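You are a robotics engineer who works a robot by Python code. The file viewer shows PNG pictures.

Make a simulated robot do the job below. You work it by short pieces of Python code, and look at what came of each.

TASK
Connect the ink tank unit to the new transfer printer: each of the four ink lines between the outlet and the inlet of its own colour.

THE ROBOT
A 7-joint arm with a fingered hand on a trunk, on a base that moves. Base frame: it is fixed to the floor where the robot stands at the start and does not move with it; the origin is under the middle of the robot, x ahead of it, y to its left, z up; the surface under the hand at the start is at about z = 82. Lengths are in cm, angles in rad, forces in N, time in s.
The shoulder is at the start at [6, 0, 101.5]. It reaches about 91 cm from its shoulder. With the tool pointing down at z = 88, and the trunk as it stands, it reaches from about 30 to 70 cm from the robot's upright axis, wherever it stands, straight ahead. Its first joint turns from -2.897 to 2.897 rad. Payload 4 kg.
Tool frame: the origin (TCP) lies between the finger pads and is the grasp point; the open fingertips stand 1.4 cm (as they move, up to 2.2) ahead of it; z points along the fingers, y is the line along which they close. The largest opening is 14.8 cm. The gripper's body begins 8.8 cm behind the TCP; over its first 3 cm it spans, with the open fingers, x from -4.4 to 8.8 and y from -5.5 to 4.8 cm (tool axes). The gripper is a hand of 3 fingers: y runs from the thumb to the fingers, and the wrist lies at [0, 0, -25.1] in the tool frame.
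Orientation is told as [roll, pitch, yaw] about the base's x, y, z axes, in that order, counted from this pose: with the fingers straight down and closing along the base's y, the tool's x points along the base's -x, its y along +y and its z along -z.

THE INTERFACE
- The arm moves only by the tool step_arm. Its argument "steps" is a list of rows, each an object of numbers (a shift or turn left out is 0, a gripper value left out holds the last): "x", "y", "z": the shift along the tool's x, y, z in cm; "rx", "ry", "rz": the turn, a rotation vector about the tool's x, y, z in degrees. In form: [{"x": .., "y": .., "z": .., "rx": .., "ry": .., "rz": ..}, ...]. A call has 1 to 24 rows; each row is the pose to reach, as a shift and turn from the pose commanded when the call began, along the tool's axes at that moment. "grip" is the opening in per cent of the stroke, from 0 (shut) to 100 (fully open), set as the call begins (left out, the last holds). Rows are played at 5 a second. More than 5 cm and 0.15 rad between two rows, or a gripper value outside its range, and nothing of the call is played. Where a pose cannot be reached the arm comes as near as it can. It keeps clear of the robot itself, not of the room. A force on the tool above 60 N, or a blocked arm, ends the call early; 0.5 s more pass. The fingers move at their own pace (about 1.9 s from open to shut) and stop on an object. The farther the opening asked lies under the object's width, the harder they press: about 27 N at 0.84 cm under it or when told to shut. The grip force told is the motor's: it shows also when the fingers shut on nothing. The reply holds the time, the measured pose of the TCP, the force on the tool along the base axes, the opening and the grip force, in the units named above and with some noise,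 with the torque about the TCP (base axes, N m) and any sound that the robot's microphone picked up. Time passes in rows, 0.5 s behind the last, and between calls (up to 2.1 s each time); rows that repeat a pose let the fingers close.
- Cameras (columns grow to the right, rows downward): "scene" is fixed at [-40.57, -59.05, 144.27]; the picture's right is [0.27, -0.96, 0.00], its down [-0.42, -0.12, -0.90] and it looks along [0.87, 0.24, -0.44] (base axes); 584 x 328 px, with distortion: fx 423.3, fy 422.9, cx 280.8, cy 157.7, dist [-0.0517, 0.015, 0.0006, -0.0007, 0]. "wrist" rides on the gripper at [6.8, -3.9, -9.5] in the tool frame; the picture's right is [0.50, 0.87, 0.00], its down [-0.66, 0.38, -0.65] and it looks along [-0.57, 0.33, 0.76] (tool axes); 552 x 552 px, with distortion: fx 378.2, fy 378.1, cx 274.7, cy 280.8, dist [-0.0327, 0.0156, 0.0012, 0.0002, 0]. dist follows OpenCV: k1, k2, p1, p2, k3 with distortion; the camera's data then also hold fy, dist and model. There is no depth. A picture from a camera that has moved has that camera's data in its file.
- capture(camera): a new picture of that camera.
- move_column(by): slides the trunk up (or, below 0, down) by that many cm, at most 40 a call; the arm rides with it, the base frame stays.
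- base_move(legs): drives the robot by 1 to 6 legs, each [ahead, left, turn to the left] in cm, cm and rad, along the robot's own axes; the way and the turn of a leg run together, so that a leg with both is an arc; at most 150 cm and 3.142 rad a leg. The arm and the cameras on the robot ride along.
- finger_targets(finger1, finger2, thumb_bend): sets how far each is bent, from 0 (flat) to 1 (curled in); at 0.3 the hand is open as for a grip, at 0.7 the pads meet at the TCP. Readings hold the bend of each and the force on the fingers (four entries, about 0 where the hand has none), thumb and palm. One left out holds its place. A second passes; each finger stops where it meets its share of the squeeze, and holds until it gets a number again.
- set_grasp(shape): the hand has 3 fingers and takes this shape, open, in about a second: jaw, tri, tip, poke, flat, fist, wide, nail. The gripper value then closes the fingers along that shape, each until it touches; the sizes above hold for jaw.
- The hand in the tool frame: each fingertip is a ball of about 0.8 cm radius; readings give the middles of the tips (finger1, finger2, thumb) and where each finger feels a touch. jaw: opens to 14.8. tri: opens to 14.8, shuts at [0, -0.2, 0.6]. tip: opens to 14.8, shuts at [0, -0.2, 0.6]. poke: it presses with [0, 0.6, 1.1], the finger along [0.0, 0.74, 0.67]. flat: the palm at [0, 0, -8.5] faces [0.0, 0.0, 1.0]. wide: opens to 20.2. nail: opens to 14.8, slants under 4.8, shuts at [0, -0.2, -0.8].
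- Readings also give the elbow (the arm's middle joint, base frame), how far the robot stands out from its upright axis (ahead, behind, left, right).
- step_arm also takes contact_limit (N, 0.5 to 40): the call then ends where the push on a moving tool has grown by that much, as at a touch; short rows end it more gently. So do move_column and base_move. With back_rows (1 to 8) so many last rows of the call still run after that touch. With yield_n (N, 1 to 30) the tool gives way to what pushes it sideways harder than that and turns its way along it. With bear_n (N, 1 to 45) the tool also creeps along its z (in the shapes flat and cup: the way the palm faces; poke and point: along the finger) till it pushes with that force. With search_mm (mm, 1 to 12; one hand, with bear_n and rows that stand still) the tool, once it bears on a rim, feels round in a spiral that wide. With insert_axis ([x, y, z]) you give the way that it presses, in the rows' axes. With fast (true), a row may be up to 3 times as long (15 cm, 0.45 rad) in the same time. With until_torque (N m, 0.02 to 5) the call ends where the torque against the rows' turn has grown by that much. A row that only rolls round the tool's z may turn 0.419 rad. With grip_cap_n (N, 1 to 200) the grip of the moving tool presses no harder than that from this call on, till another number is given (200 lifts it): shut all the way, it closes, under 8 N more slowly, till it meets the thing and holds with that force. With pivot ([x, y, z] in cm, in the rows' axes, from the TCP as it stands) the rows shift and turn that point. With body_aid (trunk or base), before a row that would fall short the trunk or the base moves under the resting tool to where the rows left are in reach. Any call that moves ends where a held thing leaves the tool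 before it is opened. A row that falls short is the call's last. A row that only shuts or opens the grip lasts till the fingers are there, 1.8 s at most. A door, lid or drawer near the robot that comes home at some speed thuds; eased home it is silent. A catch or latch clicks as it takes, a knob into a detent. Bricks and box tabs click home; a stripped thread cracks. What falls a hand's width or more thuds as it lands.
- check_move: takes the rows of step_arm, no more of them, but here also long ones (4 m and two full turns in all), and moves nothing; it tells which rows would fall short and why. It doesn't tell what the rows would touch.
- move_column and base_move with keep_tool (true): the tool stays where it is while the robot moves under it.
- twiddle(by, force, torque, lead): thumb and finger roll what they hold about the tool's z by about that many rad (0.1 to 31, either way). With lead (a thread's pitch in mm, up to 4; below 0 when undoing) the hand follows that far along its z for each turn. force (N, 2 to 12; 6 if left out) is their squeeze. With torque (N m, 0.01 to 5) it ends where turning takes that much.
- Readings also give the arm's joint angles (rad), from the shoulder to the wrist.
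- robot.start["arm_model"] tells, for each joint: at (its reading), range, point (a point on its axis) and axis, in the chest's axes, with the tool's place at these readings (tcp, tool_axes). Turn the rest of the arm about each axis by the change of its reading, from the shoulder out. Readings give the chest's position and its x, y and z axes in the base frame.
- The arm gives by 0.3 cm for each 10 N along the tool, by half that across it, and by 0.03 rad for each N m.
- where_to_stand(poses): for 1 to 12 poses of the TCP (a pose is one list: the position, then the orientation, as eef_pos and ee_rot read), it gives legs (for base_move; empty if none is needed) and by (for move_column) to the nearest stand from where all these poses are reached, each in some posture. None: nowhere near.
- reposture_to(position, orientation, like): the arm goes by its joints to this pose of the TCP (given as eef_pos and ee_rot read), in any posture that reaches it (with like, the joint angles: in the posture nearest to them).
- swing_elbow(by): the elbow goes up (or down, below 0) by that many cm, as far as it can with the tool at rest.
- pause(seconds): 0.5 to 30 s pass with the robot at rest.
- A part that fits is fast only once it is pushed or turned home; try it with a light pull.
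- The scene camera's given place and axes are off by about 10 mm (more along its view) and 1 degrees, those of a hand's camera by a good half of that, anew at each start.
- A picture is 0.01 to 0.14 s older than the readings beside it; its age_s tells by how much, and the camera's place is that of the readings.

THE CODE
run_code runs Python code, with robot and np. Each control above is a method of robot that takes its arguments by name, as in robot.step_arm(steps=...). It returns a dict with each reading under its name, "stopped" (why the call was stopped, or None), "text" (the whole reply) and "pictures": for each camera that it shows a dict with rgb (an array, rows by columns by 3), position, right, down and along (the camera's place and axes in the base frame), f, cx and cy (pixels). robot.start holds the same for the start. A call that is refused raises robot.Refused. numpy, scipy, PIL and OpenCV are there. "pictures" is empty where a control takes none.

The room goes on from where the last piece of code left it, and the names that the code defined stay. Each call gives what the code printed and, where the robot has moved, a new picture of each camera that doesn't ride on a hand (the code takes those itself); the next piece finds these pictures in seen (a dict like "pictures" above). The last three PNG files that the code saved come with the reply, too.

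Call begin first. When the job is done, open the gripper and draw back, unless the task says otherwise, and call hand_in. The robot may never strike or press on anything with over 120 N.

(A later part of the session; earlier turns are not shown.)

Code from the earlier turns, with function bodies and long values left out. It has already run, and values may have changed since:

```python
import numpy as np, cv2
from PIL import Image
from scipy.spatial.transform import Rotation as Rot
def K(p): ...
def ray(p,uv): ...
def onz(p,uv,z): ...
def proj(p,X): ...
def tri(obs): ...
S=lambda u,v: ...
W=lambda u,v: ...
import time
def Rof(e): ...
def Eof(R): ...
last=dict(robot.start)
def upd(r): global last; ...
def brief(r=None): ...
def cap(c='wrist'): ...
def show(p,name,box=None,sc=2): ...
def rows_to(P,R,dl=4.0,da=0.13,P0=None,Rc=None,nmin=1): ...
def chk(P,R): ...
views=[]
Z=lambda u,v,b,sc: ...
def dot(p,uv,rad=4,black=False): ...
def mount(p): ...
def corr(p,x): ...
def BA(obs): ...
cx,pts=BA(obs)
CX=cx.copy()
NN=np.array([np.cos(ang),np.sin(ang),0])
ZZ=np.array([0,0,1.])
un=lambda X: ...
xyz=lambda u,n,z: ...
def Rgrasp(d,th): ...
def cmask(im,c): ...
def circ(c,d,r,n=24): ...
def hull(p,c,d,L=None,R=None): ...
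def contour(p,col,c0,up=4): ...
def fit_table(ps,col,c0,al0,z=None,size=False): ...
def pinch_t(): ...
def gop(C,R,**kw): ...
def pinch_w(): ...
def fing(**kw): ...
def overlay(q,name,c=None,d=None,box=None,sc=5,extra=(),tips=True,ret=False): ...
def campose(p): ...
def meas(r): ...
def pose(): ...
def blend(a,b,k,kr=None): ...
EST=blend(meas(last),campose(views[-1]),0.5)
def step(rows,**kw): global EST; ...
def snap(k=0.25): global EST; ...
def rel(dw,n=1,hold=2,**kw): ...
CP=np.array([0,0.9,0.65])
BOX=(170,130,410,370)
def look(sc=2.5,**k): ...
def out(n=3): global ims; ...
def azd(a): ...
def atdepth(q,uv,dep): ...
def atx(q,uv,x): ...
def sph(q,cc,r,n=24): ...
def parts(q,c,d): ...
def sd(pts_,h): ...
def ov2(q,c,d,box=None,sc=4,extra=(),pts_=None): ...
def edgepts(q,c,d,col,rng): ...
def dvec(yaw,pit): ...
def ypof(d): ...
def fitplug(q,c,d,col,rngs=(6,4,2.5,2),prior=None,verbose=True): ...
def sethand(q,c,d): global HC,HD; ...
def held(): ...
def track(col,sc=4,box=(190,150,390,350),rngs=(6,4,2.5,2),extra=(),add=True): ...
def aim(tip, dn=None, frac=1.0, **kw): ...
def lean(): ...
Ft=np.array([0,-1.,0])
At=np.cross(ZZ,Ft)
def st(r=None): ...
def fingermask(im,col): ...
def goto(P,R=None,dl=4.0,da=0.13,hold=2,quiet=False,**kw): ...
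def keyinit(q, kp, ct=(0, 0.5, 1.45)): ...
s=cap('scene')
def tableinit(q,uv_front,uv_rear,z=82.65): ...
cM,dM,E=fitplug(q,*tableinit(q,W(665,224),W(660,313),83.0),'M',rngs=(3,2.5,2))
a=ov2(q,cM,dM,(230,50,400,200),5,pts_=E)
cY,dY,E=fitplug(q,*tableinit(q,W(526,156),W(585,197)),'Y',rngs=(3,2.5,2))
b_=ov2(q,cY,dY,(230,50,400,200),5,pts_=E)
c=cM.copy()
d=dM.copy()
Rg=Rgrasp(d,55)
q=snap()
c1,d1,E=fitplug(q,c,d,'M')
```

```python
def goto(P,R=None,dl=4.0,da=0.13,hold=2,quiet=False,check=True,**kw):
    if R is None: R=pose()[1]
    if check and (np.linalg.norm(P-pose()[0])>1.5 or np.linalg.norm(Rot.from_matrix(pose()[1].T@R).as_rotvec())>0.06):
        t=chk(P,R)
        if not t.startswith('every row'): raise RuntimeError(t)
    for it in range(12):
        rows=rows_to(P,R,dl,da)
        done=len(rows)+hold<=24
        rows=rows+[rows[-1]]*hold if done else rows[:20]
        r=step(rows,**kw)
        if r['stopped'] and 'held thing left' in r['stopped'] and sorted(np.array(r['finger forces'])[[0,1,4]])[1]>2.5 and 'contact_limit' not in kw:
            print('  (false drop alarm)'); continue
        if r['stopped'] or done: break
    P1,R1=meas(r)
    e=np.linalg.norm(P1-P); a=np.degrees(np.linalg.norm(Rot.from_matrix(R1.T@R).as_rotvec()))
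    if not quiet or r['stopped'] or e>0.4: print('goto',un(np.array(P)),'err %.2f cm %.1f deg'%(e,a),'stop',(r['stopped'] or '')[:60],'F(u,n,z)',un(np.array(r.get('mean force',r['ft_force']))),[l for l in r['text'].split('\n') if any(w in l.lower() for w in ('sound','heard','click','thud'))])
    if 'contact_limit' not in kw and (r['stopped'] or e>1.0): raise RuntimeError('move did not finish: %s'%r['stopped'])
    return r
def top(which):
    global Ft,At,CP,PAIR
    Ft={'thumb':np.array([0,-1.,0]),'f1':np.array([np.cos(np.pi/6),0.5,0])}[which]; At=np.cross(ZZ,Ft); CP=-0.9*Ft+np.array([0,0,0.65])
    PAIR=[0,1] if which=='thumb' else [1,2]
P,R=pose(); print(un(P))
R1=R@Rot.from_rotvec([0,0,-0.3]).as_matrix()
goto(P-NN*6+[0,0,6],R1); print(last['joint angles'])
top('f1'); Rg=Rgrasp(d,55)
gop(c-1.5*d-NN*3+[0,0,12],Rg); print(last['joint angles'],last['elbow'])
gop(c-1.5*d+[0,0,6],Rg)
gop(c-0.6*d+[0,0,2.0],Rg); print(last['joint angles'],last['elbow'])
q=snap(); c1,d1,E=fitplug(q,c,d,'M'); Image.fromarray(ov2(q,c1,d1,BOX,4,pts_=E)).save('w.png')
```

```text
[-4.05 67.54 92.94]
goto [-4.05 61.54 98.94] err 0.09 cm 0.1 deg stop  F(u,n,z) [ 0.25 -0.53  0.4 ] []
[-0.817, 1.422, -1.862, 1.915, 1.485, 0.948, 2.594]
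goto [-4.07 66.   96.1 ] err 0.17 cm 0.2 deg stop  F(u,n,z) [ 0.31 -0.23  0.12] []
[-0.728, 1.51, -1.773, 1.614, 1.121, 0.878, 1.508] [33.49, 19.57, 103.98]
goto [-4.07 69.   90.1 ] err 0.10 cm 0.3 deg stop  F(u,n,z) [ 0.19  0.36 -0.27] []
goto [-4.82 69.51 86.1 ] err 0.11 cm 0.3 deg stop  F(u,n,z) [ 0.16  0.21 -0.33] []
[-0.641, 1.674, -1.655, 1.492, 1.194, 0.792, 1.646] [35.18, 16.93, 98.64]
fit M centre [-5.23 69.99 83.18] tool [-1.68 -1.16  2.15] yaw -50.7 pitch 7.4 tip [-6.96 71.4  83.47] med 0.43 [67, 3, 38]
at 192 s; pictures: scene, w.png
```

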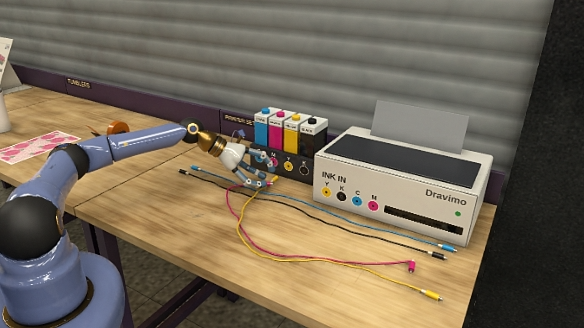

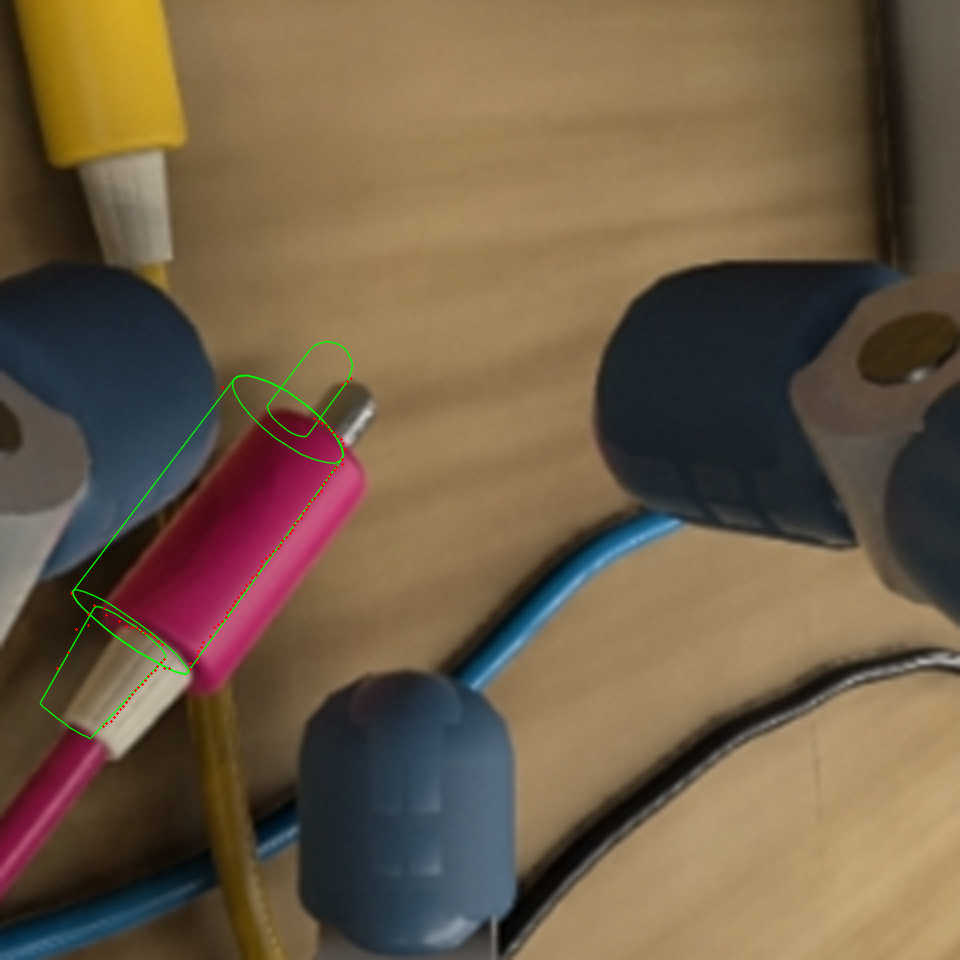

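```python
from scipy.optimize import minimize
def classmaps(im,col):
    h=cv2.cvtColor(im,cv2.COLOR_RGB2HSV).astype(int); H,Sa,V=h[...,0],h[...,1],h[...,2]
    fm=(H>=80)&(H<=118)&(Sa>35)&(V>14)
    if col=='C': fm&=Sa<170
    body={'Y':(H>=17)&(H<=32)&(Sa>180)&(V>40),'M':(H>=155)&(H<=178)&(Sa>130)&(V>25),'C':(H>=92)&(H<=108)&(Sa>=170)&(V>50),'K':(V<58)&~fm}[col]
    white=(Sa<75)&(V>70)&~fm
    metal=(Sa<85)&~fm
    return [np.where(m,1.,np.where(fm,0.,-1.)) for m in (body,metal,white)]
def coarse(q,c,d,col,sig=0.5,siga=0.35,prior=None):
    maps=classmaps(q['rgb'],col); uv=proj(q,c)[0].astype(int); w=int(3.2*q['f']/((c-q['position'])@q['along']))
    yy,xx=np.mgrid[max(0,uv[1]-w):min(552,uv[1]+w):2,max(0,uv[0]-w):min(552,uv[0]+w):2]; G=np.stack([xx.ravel(),yy.ravel()],1).astype(float)
    ms=[cv2.GaussianBlur(m,(0,0),1.0)[yy,xx].ravel() for m in maps]
    x0=np.r_[c,ypof(d)]; S=np.array([sig]*3+[siga]*2); nrm=(w/3.2)**2/4
    def f(z):
        x=x0+z*S; hs=parts(q,x[:3],dvec(*x[3:])); inn=[np.clip(0.5-sd(G,h)/3,0,1) for h in hs]
        away=(dvec(*x[3:])@(x[:3]-q['position']))>0
        if away: b_=inn[0]*(1-inn[2]); n_=inn[1]*(1-inn[0]); c_=inn[2]
        else: b_=inn[0]*(1-inn[1]); n_=inn[1]; c_=inn[2]*(1-inn[0])
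        v=-((b_*ms[0]).sum()+1.5*(n_*ms[1]).sum()+1.5*(c_*ms[2]).sum())/nrm+0.03*(z@z)
        if prior is not None: v+=0.02*np.sum(prior(x[:3],dvec(*x[3:]))**2)
        return v
    s=minimize(f,np.zeros(5),method='Nelder-Mead',options=dict(initial_simplex=np.vstack([np.zeros(5),np.eye(5)*0.6]),maxfev=500,xatol=0.02,fatol=0.002))
    x=x0+s.x*S
    return x[:3],dvec(*x[3:])
def locate(q,c,d,col,prior=None,**k):
    c,d=coarse(q,c,d,col,prior=prior,**k); return fitplug(q,c,d,col,rngs=(3,2,2),prior=prior)
def upd2(r):
    global EST
    upd(r); EST=meas(r); return r
r=upd2(robot.swing_elbow(by=15)); print(last['elbow'],last['joint angles'],r['stopped'])
q=snap(); t0=time.time(); c1,d1,E=locate(q,c,d,'M'); print(time.time()-t0); Image.fromarray(ov2(q,c1,d1,BOX,4,pts_=E)).save('w.png')
```

```text
[34.54, 13.47, 112.52] [-0.529, 1.168, -1.042, 1.496, -0.014, 0.473, 2.402] None
fit M centre [-5.28 69.79 83.44] tool [-1.65 -0.92  1.9 ] yaw -56.8 pitch 0.4 tip [-7.16 71.03 83.46] med 0.26 [134, 26, 56]
2.2100703716278076
at 193 s; pictures: scene, w.png
```

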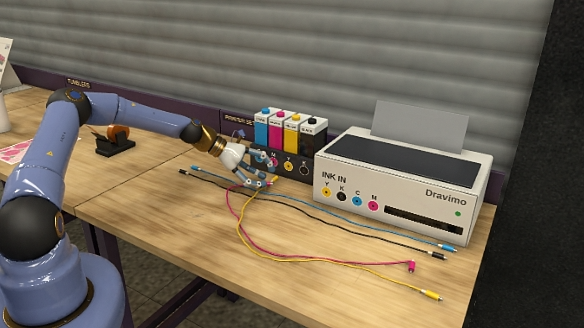

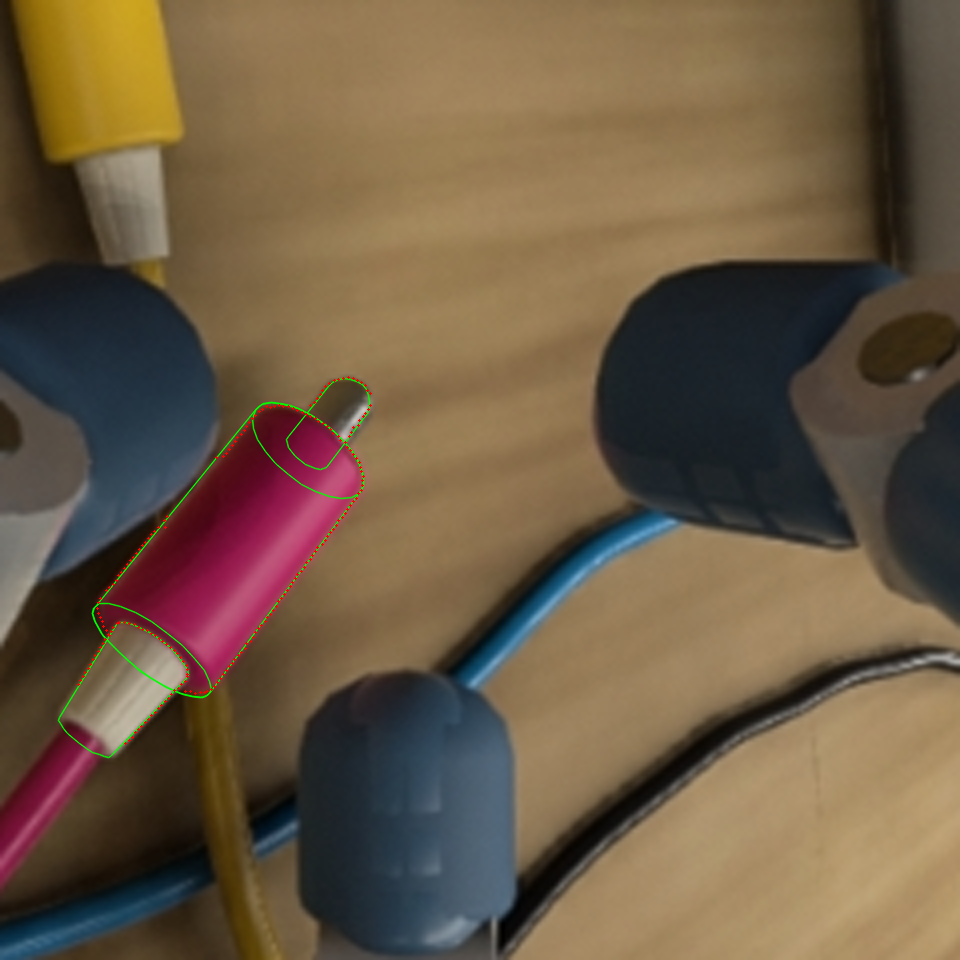

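```python
c=xyz(-5.3,69.8,83.3); d=d1.copy(); d[2]=0; d/=np.linalg.norm(d); Rg=Rgrasp(d,55); ims=[]
gop(c-0.7*d+[0,0,0.6],Rg,quiet=True)
gop(c-0.7*d+[0,0,-1.0],Rg,dl=0.15,contact_limit=4); st(); look()
rel([0,0,-0.25]); st()
step([{}]*6,grip=0,grip_cap_n=10); st(); look()
rel([0,0,0.8],n=3); st(); look()
out()
```

```text
goto [-4.7  69.41 83.41] err 1.21 cm 0.2 deg stop stopped in row 7: the force on the tool changed by as much a F(u,n,z) [-0.34  1.35  3.8 ] []
t 195.8 pinch [-4.58 69.3  83.5 ] F [-0.34  1.35  3.8 ] op 3.57 gf 0.0 tips [[2.23, 1.28, 0.69], [-1.99, 1.3, 0.52], [-0.04, -2.56, 0.58]] ff [0.0, 0.0, 0.1, 0.0, 0.0, 0.0] touch None stop stopped in row 7: the force on the tool changed by as much as was aske []
t 196.6 pinch [-4.58 69.3  83.27] F [-0.62  1.43  6.57] op 3.53 gf 0.1 tips [[2.23, 1.28, 0.69], [-1.99, 1.3, 0.52], [-0.04, -2.56, 0.58]] ff [0.1, 0.1, 0.0, 0.0, 0.1, 0.0] touch None stop  []
t 198.8 pinch [-4.59 69.31 83.25] F [ 0.03 -0.62  3.13] op 0.75 gf 5.2 tips [[0.31, 0.13, 0.51], [-0.93, 0.72, 0.53], [0.04, -1.2, 0.56]] ff [0.0, 4.0, 0.1, 0.1, 3.8, 0.0] touch [None, [-0.67, 0.16, 0.57], [-0.3, -0.8, 0.62]] stop  []
t 200.3 pinch [-4.6  69.37 83.89] F [ 0.35 -0.23 -0.04] op 0.05 gf 4.8 tips [[0.22, 0.32, 0.66], [-1.05, 0.5, 0.47], [-0.04, -0.76, 0.63]] ff [0.1, 0.0, 0.0, 0.0, 0.0, 0.1] touch None stop stopped in row 5: the held thing left the tool; the commanded pose is  []
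at 200 s; pictures: scene, w.png
```

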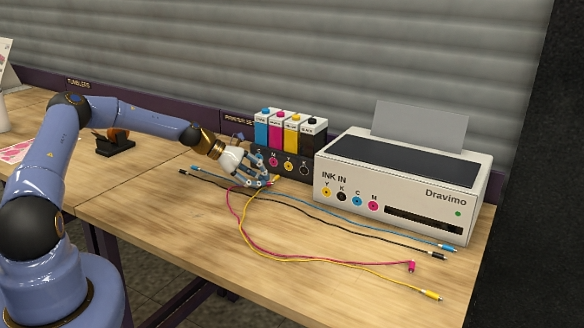

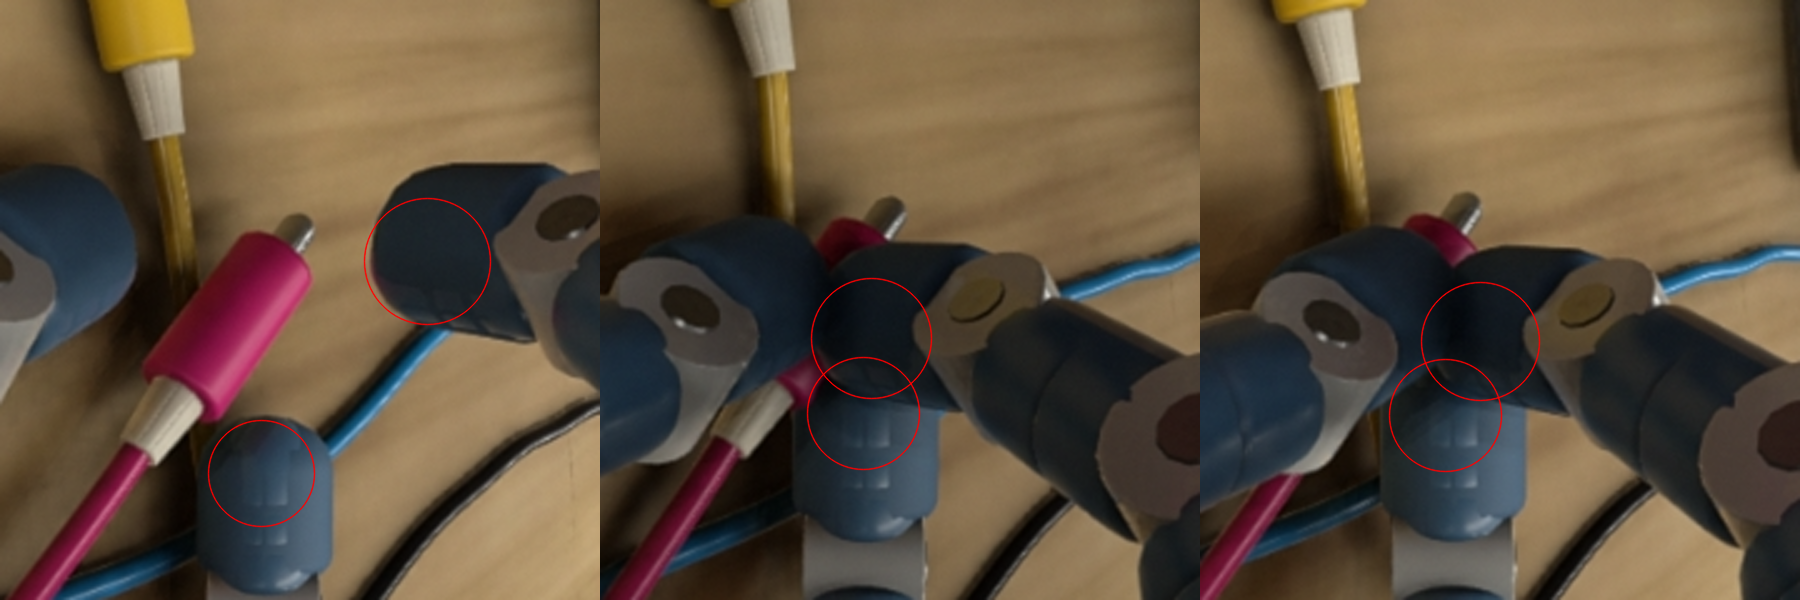

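```python
o=[]
cc,dd=c,d
for v in views[-3:]:
    q=corr(v,CX); cc,dd,E=locate(q,cc,dd,'M',sig=0.3,siga=0.2); o.append(ov2(q,cc,dd,(190,160,370,340),3.5,pts_=E))
    ct=q['R'].T@(cc-q['P']); dt=q['R'].T@dd
    for t in q['tips']:
        e=t-ct; s_=e@dt; e=e-s_*dt; print('   tip axial %.2f dist %.2f up %.2f'%(s_,np.linalg.norm(e),(q['R']@e)[2]),'world z %.2f'%(q['P']+q['R']@t)[2])
Image.fromarray(np.hstack(o)).save('w.png')
```

```text
fit M centre [-5.32 69.73 83.47] tool [-0.39 -0.17  1.36] yaw -57.2 pitch 0.2 tip [-7.21 70.95 83.47] med 0.26 [159, 27, 66]
   tip axial 1.18 dist 2.83 up 2.83 world z 86.30
   tip axial -1.04 dist 2.08 up -0.04 world z 83.42
   tip axial -1.17 dist 2.25 up -0.28 world z 83.18
fit M centre [-5.16 69.89 83.2 ] tool [-0.29 -0.36  1.35] yaw -55.1 pitch 2.6 tip [-7.01 71.17 83.3 ] med 0.17 [38, 20, 45]
   tip axial -0.20 dist 1.12 up 1.12 world z 84.30
   tip axial -0.69 dist 1.33 up 0.49 world z 83.65
   tip axial -0.69 dist 0.99 up 0.37 world z 83.54
fit M centre [-5.52 70.06 83.23] tool [-0.63 -0.45  1.98] yaw -61.7 pitch -12.9 tip [-7.45 71.09 82.72] med 0.27 [30, 13, 15]
   tip axial -0.78 dist 1.57 up 1.50 world z 84.90
   tip axial -1.27 dist 1.33 up 0.68 world z 84.19
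   tip axial -1.16 dist 0.96 up 0.81 world z 84.29
at 200 s; pictures: w.png
```

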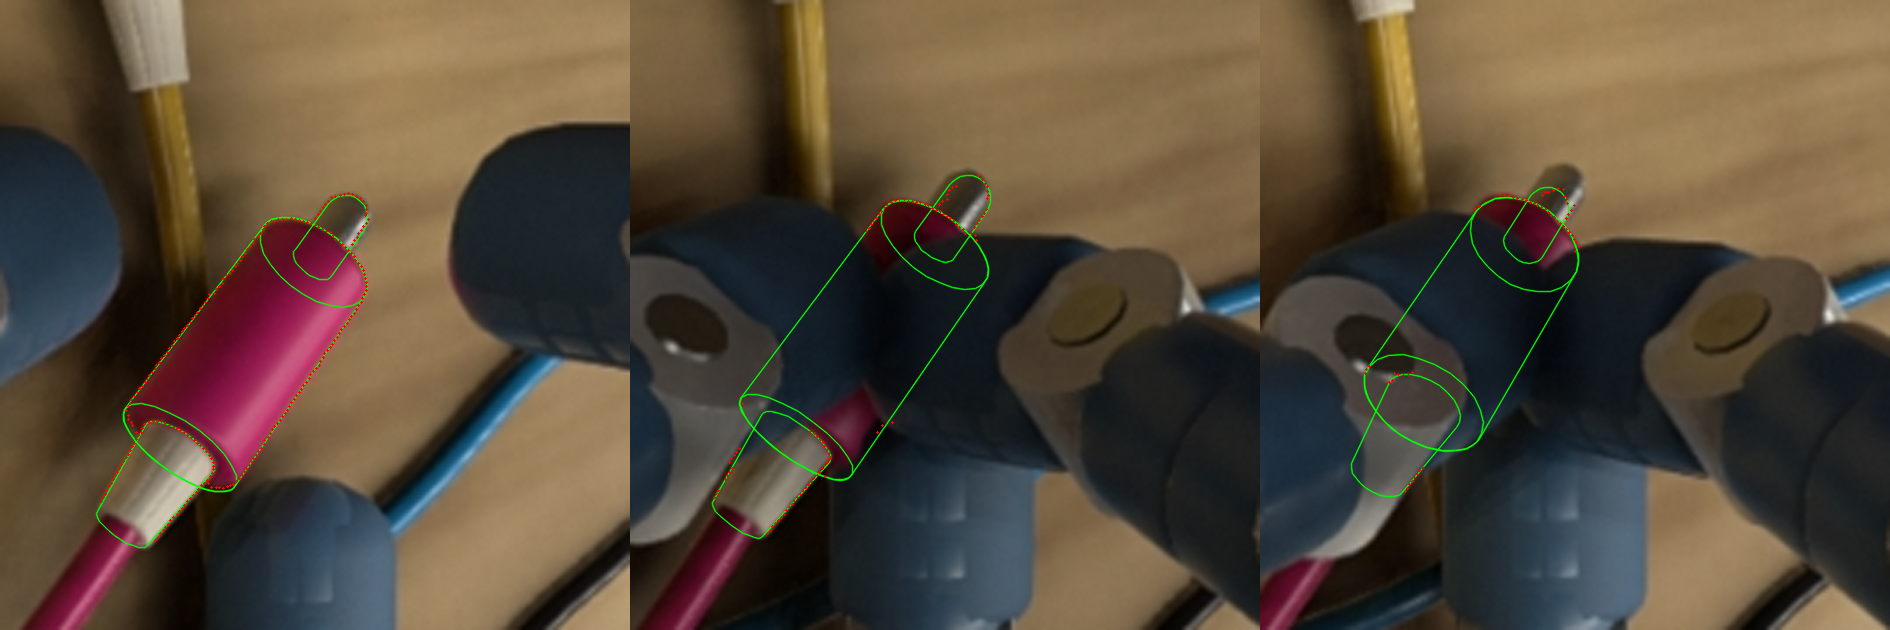

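```python
rel([0,0,1.2],n=2); step([{}]*4,grip=22)
q=snap(); c1,d1,E=locate(q,c,d,'M'); ims=[ov2(q,c1,d1,BOX,2.5,pts_=E)]
c=c1.copy(); d=d1.copy(); d[2]=0; d/=np.linalg.norm(d)
# slide the estimate along the view ray to the likely height
v_=c-q['position']; c=c+v_*(83.2-c[2])/v_[2]; print(un(c))
Rg=Rgrasp(d,50)
gop(c-0.5*d+[0,0,0.7],Rg,quiet=True); step([{}]*3,grip=12); st(); look()
gop(c-0.5*d+[0,0,-0.8],Rg,dl=0.15,contact_limit=3); st(); look()
out()
```

```text
fit M centre [-5.29 70.3  83.23] tool [-1.41 -1.25  2.61] yaw -51.5 pitch 3.1 tip [-7.05 71.69 83.35] med 0.20 [93, 28, 35]
[-5.31 70.29 83.2 ]
t 205.4 pinch [-4.88 69.96 83.84] F [ 0.16  0.09 -0.1 ] op 1.88 gf 0.0 tips [[1.4, 0.74, 0.61], [-1.4, 0.8, 0.55], [-0.02, -1.71, 0.6]] ff [0.1, 0.0, 0.1, 0.1, 0.0, 0.0] touch None stop  []
goto [-4.99 70.03 83.51] err 0.70 cm 0.2 deg stop stopped in row 7: the force on the tool changed by as much a F(u,n,z) [0.65 0.44 2.6 ] []
t 207.4 pinch [-4.85 70.01 83.09] F [0.65 0.44 2.6 ] op 1.85 gf 0.1 tips [[1.52, 0.8, 0.5], [-1.47, 0.79, 0.53], [-0.02, -1.71, 0.6]] ff [0.1, 0.0, 0.0, 0.0, 0.1, 0.0] touch None stop stopped in row 7: the force on the tool changed by as much as was aske []
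at 207 s; pictures: scene, w.png
```

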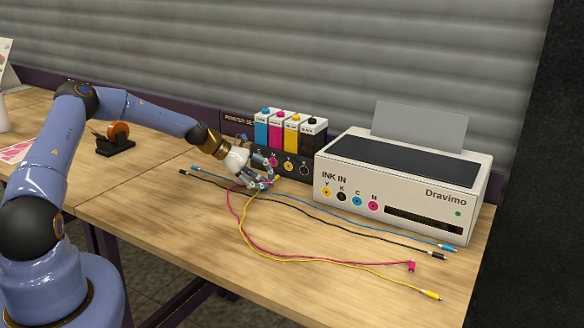

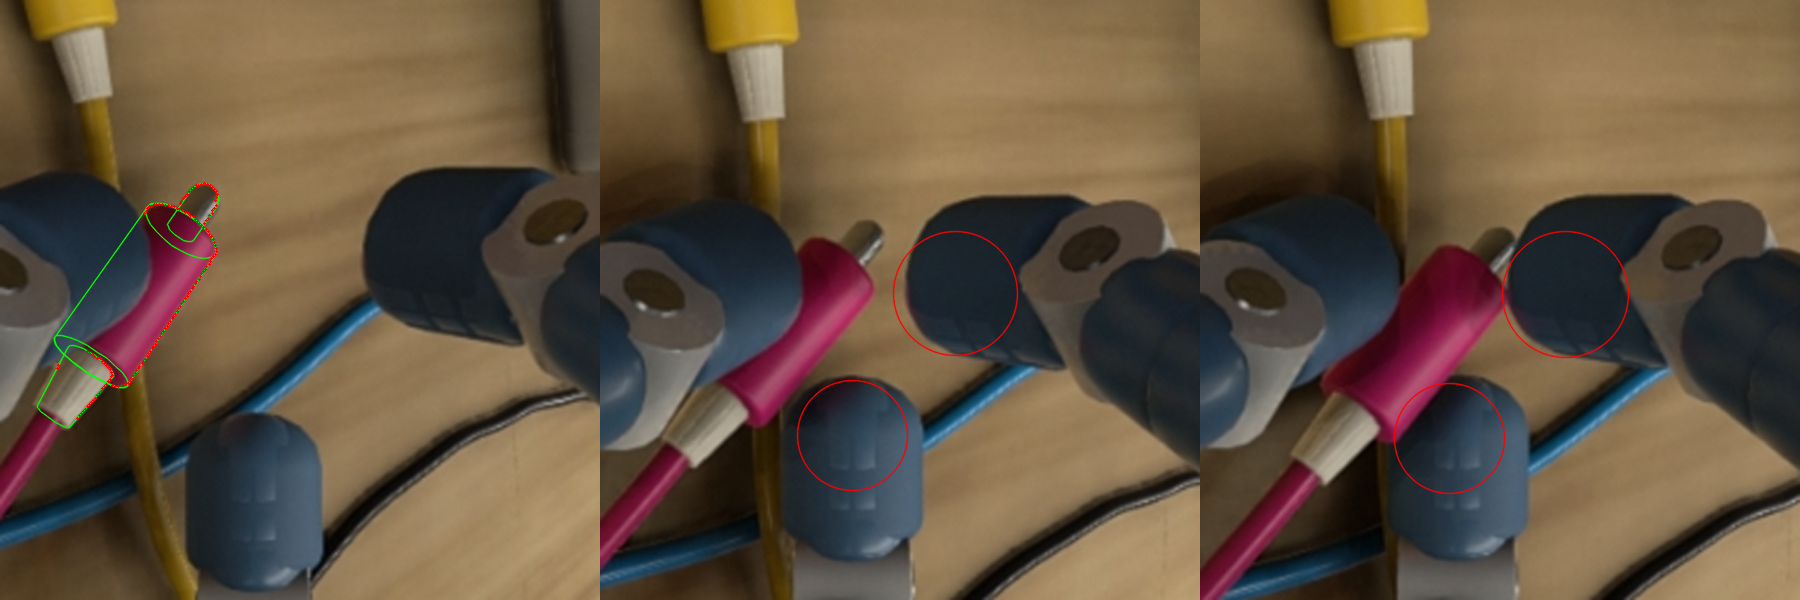

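```python
step([{}]*8,grip=0,grip_cap_n=7); upd(robot.pause(seconds=1)); st(); look()
rel([0,0,0.5],n=3); st(); look()
rel([0,0,1.0],n=3); st(); look()
out()
```

```text
t 210.4 pinch [-4.87 70.01 83.14] F [ 0.01 -0.    2.62] op 0.86 gf 7.5 tips [[0.31, 0.12, 0.37], [-0.94, 0.85, 0.48], [0.06, -1.11, 0.57]] ff [4.1, 5.2, 0.0, 0.0, 4.6, 0.1] touch [[-0.13, 0.11, 0.95], [-0.79, 0.3, 0.56], [-0.45, -0.75, 0.57]] stop  []
t 211.9 pinch [-4.9  70.02 83.68] F [-0.02 -0.26  1.33] op 0.43 gf 3.3 tips [[0.29, 0.11, 0.34], [-0.84, 0.56, 0.47], [-0.01, -0.88, 0.58]] ff [0.0, 0.0, 0.0, 0.0, 0.0, 0.0] touch None stop  []
t 213.1 pinch [-4.83 70.   84.18] F [-0.8   0.13  0.3 ] op 0.3 gf 4.6 tips [[0.27, 0.07, 0.5], [-0.77, 0.41, 0.49], [-0.01, -0.88, 0.58]] ff [0.0, 0.0, 0.1, 0.0, 0.0, 0.1] touch None stop stopped in row 4: the held thing left the tool; the commanded pose is  []
at 213 s; pictures: scene, w.png
```

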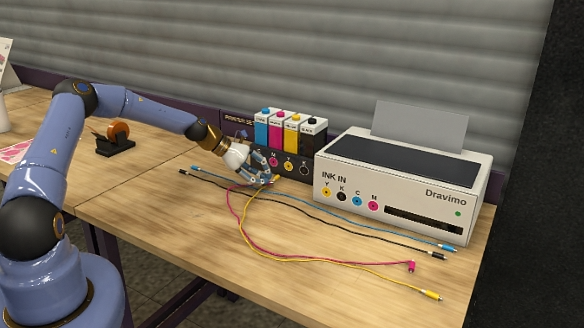

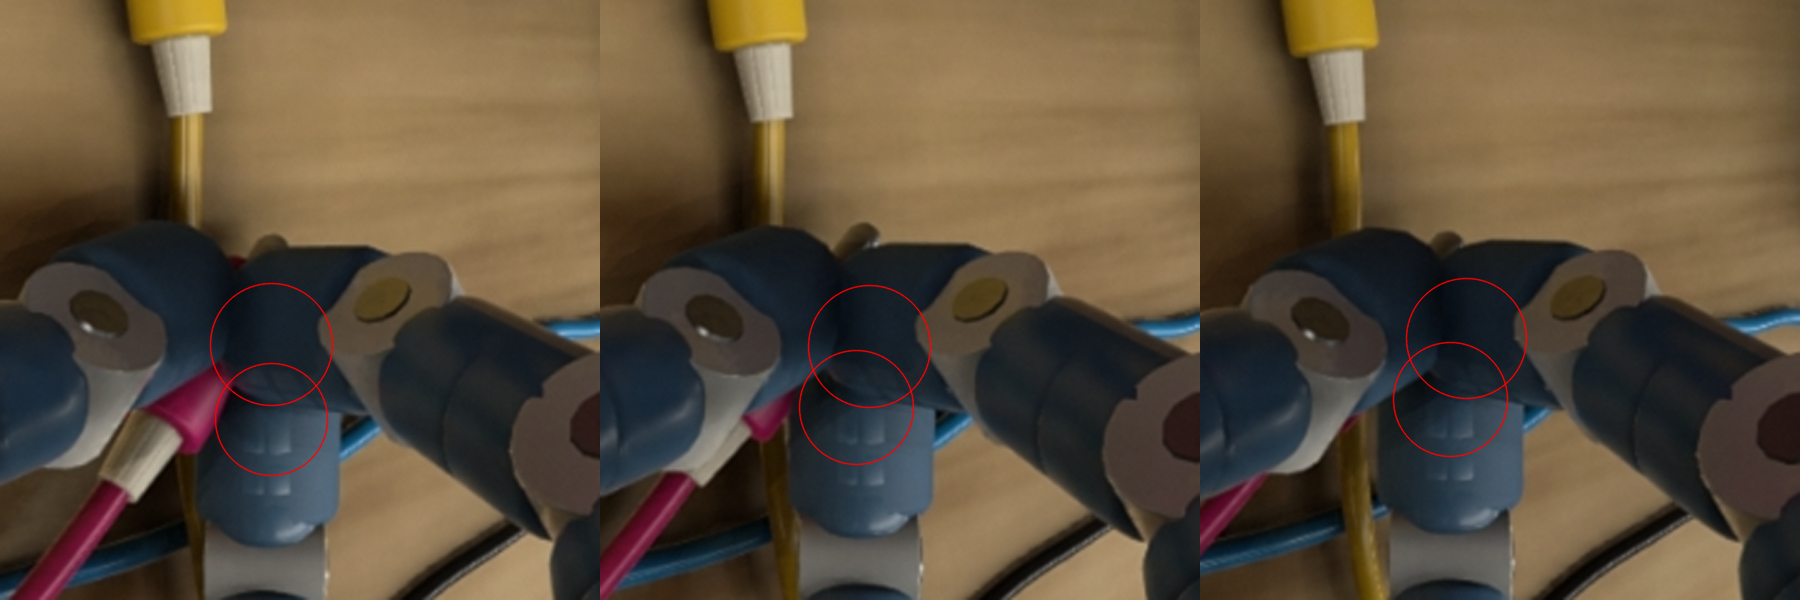

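```python
rel([0,0,0.6],n=2); step([{}]*4,grip=22)
q=snap(); c1,d1,E=locate(q,c,d,'M'); ims=[ov2(q,c1,d1,BOX,2.5,pts_=E)]
c=c1.copy(); d=d1.copy(); d[2]=0; d/=np.linalg.norm(d)
v_=c-q['position']; c=c+v_*(83.15-c[2])/v_[2]; print(un(c))
Rg=Rgrasp(d,50)
gop(c-0.5*d+[0,0,0.7],Rg,quiet=True); step([{}]*3,grip=12)
gop(c-0.5*d+[0,0,-0.8],Rg,dl=0.15,contact_limit=2); st(); look()
step([{}]*8,grip=0,grip_cap_n=10); upd(robot.pause(seconds=1)); st(); look()
fing(finger1=1.0); upd(robot.pause(seconds=1)); st(); look()
rel([0,0,0.5],n=3); st(); look()
rel([0,0,1.0],n=3); st(); look()
out()
```

```text
fit M centre [-5.11 70.24 83.24] tool [-1.6  -0.96  1.96] yaw -52.2 pitch 2.5 tip [-6.89 71.61 83.34] med 0.21 [109, 30, 55]
[-5.17 70.22 83.15]
goto [-4.84 69.96 83.46] err 0.78 cm 0.2 deg stop stopped in row 7: the force on the tool changed by as much a F(u,n,z) [ 0.08 -0.44  1.1 ] []
t 219.7 pinch [-4.75 69.92 83.13] F [ 0.08 -0.44  1.1 ] op 1.82 gf 0.0 tips [[1.49, 0.8, 0.69], [-1.39, 0.9, 0.53], [-0.04, -1.69, 0.57]] ff [0.0, 0.1, 0.0, 0.0, 0.0, 0.0] touch None stop stopped in row 7: the force on the tool changed by as much as was aske []
t 223.4 pinch [-4.75 69.88 83.2 ] F [1.11 0.31 4.43] op 0.69 gf 4.6 tips [[0.17, -0.03, 0.4], [-0.82, 0.65, 0.37], [0.01, -0.92, 0.39]] ff [0.1, 0.1, 0.0, 0.1, 4.3, 0.0] touch [None, None, [-0.19, -0.7, 0.64]] stop  []
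{'finger1': 1.0} -> [0.73, 0.69, 0.67] [[0.17, -0.03, 0.4], [-0.89, 0.64, 0.49], [0.01, -0.92, 0.39]] [0.1, 0.1, 0.1, 0.0, 3.9, 0.0] gf 2.0 F [0.7, 0.9, 4.9] None
t 225.3 pinch [-4.76 69.86 83.22] F [0.05 0.71 4.8 ] op 0.03 gf 1.9 tips [[0.17, -0.03, 0.4], [-0.89, 0.64, 0.49], [0.01, -0.92, 0.39]] ff [0.1, 0.0, 0.0, 0.0, 4.0, 0.1] touch [None, None, [-0.16, -0.76, 0.65]] stop  []
t 226.4 pinch [-4.78 69.88 83.72] F [-0.22 -0.47  0.33] op 0.03 gf 0.1 tips [[0.11, -0.08, 0.37], [-0.89, 0.64, 0.49], [-0.03, -1.07, 0.59]] ff [0.0, 0.0, 0.0, 0.0, 0.0, 0.0] touch None stop  []
t 227.5 pinch [-4.76 69.9  84.69] F [-0.05 -0.41  0.23] op 0.03 gf 0.1 tips [[0.11, -0.08, 0.37], [-0.86, 0.36, 0.54], [-0.03, -1.07, 0.59]] ff [0.1, 0.0, 0.0, 0.1, 0.1, 0.0] touch None stop  []
at 228 s; pictures: scene, w.png
```

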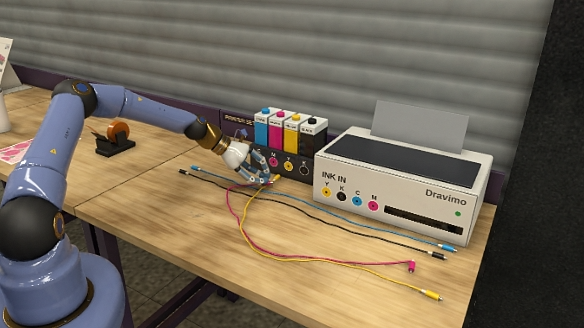

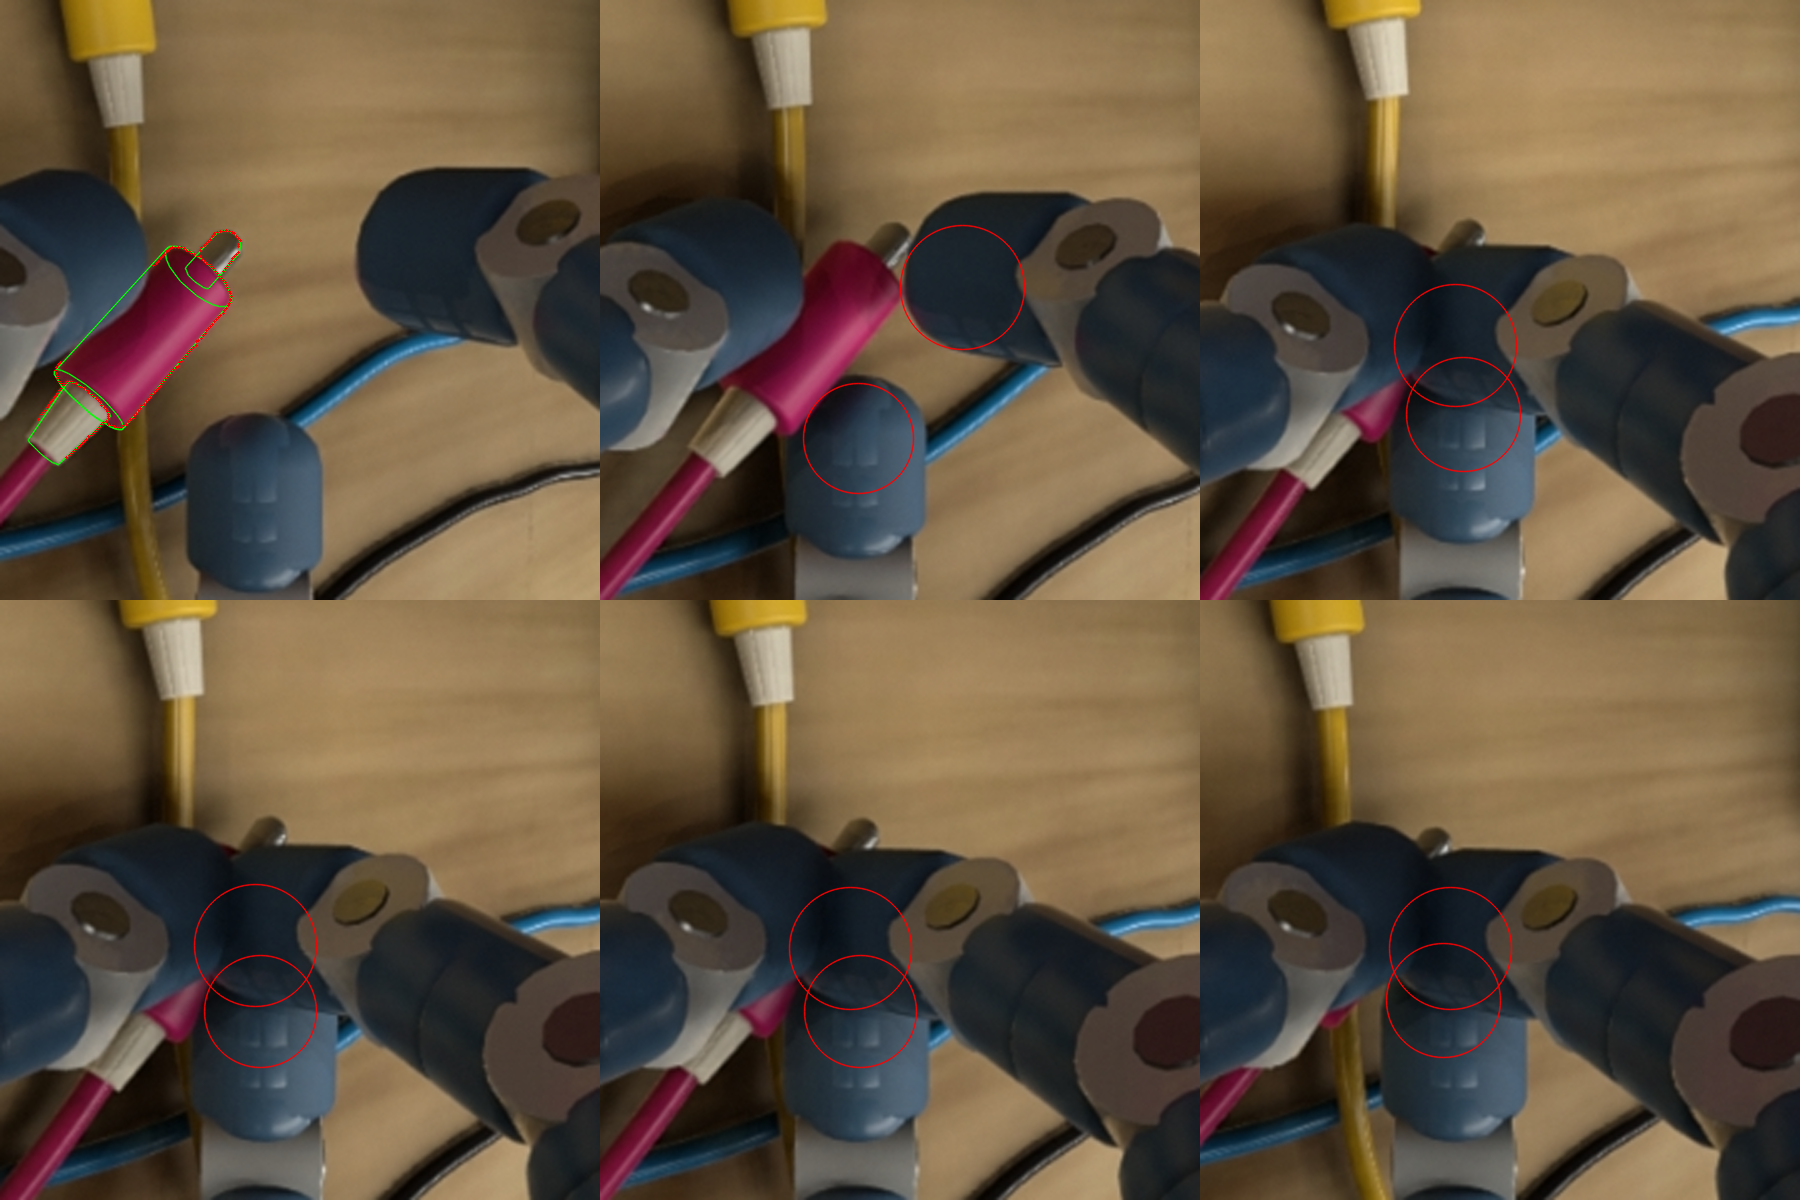

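```python
rel([0,0,2.0],n=2); upd(robot.set_grasp(shape='tip')) if False else None
step([{}]*4,grip=30); print(last['shape'],last['fingertips'])
fing(finger1=1.0); upd(robot.pause(seconds=1))
fing(thumb_bend=0.60,finger2=0.62); upd(robot.pause(seconds=0.5)); st()
q=snap(); c1,d1,E=locate(q,c,d,'M'); Image.fromarray(ov2(q,c1,d1,BOX,4,pts_=E)).save('w.png')
```

```text
tip [[2.64, 1.49, 0.65], [-2.66, 1.47, 0.65], [0.05, -3.04, 0.64]]
{'finger1': 1.0} -> [0.73, 0.58, 0.58] [[0.74, 0.34, -0.19], [-2.66, 1.47, 0.65], [0.05, -3.04, 0.64]] [0.0, 0.0, 0.1, 0.1, 0.0, 0.1] gf 0.0 F [-0.2, -1.2, -0.4] None
{'thumb_bend': 0.6, 'finger2': 0.62} -> [0.95, 0.62, 0.39] [[-1.93, -1.09, -3.51], [-1.94, 1.13, 0.56], [0.01, -2.31, 0.22]] [0.0, 0.1, 0.0, 0.0, 0.0, 0.1] gf 0.1 F [-0.7, -0.7, -0.1] None
t 234.1 pinch [-4.77 69.93 86.65] F [-0.11  0.12 -0.16] op 3.07 gf 0.0 tips [[-1.86, -1.06, -3.89], [-1.94, 1.13, 0.56], [0.05, -2.19, 0.1]] ff [0.2, 0.0, 0.0, 0.1, 0.0, 0.0] touch None stop  []
fit M centre [-4.83 70.29 83.66] tool [-2.48 -1.7   2.79] yaw -53.7 pitch -0.7 tip [-6.65 71.62 83.63] med 0.19 [29, 13, 52]
at 234 s; pictures: scene, w.png
```

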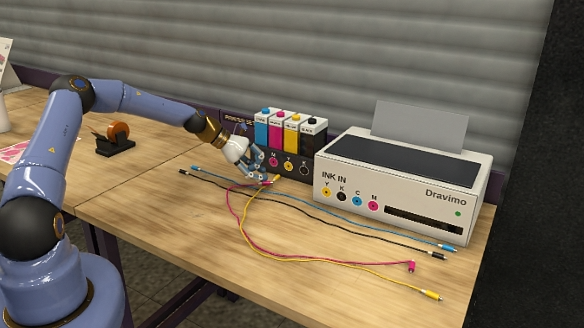

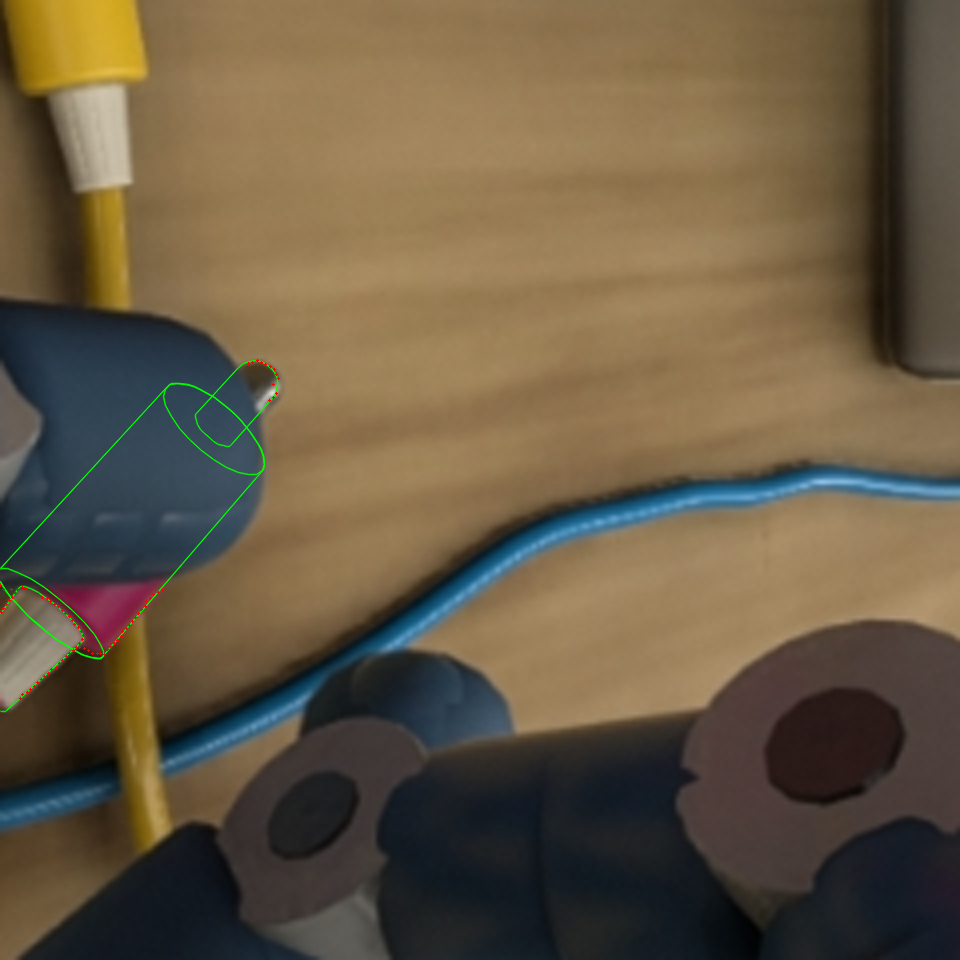

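```python
upd(robot.pause(seconds=1.5)); fing(thumb_bend=0.60,finger2=0.62)
def Rpinch(d,th,a_t,f_t):
    a=a_t/np.linalg.norm(a_t); z=ZZ-a*(a@ZZ); z/=np.linalg.norm(z); f=np.cross(a,z); f*=np.sign(f@f_t)
    d=np.array([d[0],d[1],0]); d/=np.linalg.norm(d); th=np.radians(th)
    zw=d*np.sin(th)-ZZ*np.cos(th); fw=d*np.cos(th)+ZZ*np.sin(th)
    return np.stack([fw,np.cross(zw,fw),zw],1)@np.stack([f,np.cross(z,f),z],1).T
t=np.array(last['fingertips']); CP=(t[1]+t[2])/2; print(CP)
c=xyz(-5.15,70.2,83.15); Rg=Rpinch(d,30,t[1]-t[2],Ft)
gop(c-0.6*d+[0,0,2.5],Rg); ims=[]; look()
gop(c-0.6*d+[0,0,-0.8],Rg,dl=0.2,contact_limit=2); st(); look()
fing(thumb_bend=0.75,finger2=0.75); upd(robot.pause(seconds=2)); st(); look()
rel([0,0,0.5],n=3); st(); look()
rel([0,0,1.0],n=3); st(); look()
out()
```

```text
{'thumb_bend': 0.6, 'finger2': 0.62} -> [1.0, 0.62, 0.61] [[-1.87, -1.07, -4.46], [-1.94, 1.13, 0.56], [-0.04, -1.7, -0.28]] [0.0, 0.0, 0.0, 0.0, 0.0, 0.0] gf 0.0 F [0.6, 0.1, 0.5] None
[-0.99 -0.29  0.14]
goto [-5.12 70.6  86.19] err 0.11 cm 1.2 deg stop  F(u,n,z) [ 1.63 -5.29  1.92] []
goto [-5.12 70.6  82.89] err 3.28 cm 1.5 deg stop stopped in row 3: the force on the tool changed by as much a F(u,n,z) [ 0.53 -3.9   1.3 ] []
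t 238.8 pinch [-4.78 69.92 85.62] F [ 0.53 -3.9   1.3 ] op 3.11 gf 0.1 tips [[-1.87, -1.07, -4.46], [-1.94, 1.13, 0.56], [-0.04, -1.7, -0.28]] ff [0.1, 0.0, 0.0, 0.0, 0.0, 0.0] touch None stop stopped in row 3: the force on the tool changed by as much as was aske []
{'thumb_bend': 0.75, 'finger2': 0.75} -> [1.0, 0.69, 0.71] [[-1.87, -1.07, -4.46], [-0.94, 0.77, 0.38], [0.02, -0.15, -0.29]] [0.0, 0.1, 0.0, 0.0, 0.1, 0.1] gf 0.1 F [-4.2, 2.1, 2.5] None
t 242.0 pinch [-4.78 69.9  85.66] F [ 0.89 -4.09  1.38] op 3.18 gf 0.0 tips [[-1.87, -1.07, -4.46], [-0.93, 0.78, 0.3], [-0.02, 0.13, -0.34]] ff [0.1, 0.1, 0.0, 0.1, 0.0, 0.1] touch None stop  []
t 243.0 pinch [-4.78 69.84 86.09] F [ 0.3  -6.74 -2.75] op 3.18 gf 0.0 tips [[-1.87, -1.07, -4.46], [-0.93, 0.78, 0.3], [-0.02, 0.13, -0.34]] ff [0.0, 0.0, 0.1, 0.0, 0.0, 0.1] touch None stop  []
t 244.1 pinch [-4.75 69.79 87.07] F [ 1.08 -4.16 -1.24] op 3.18 gf 0.0 tips [[-1.87, -1.07, -4.46], [-0.93, 0.78, 0.3], [-0.02, 0.13, -0.34]] ff [0.1, 0.0, 0.0, 0.1, 0.0, 0.0] touch None stop  []
at 244 s; pictures: scene, w.png
```

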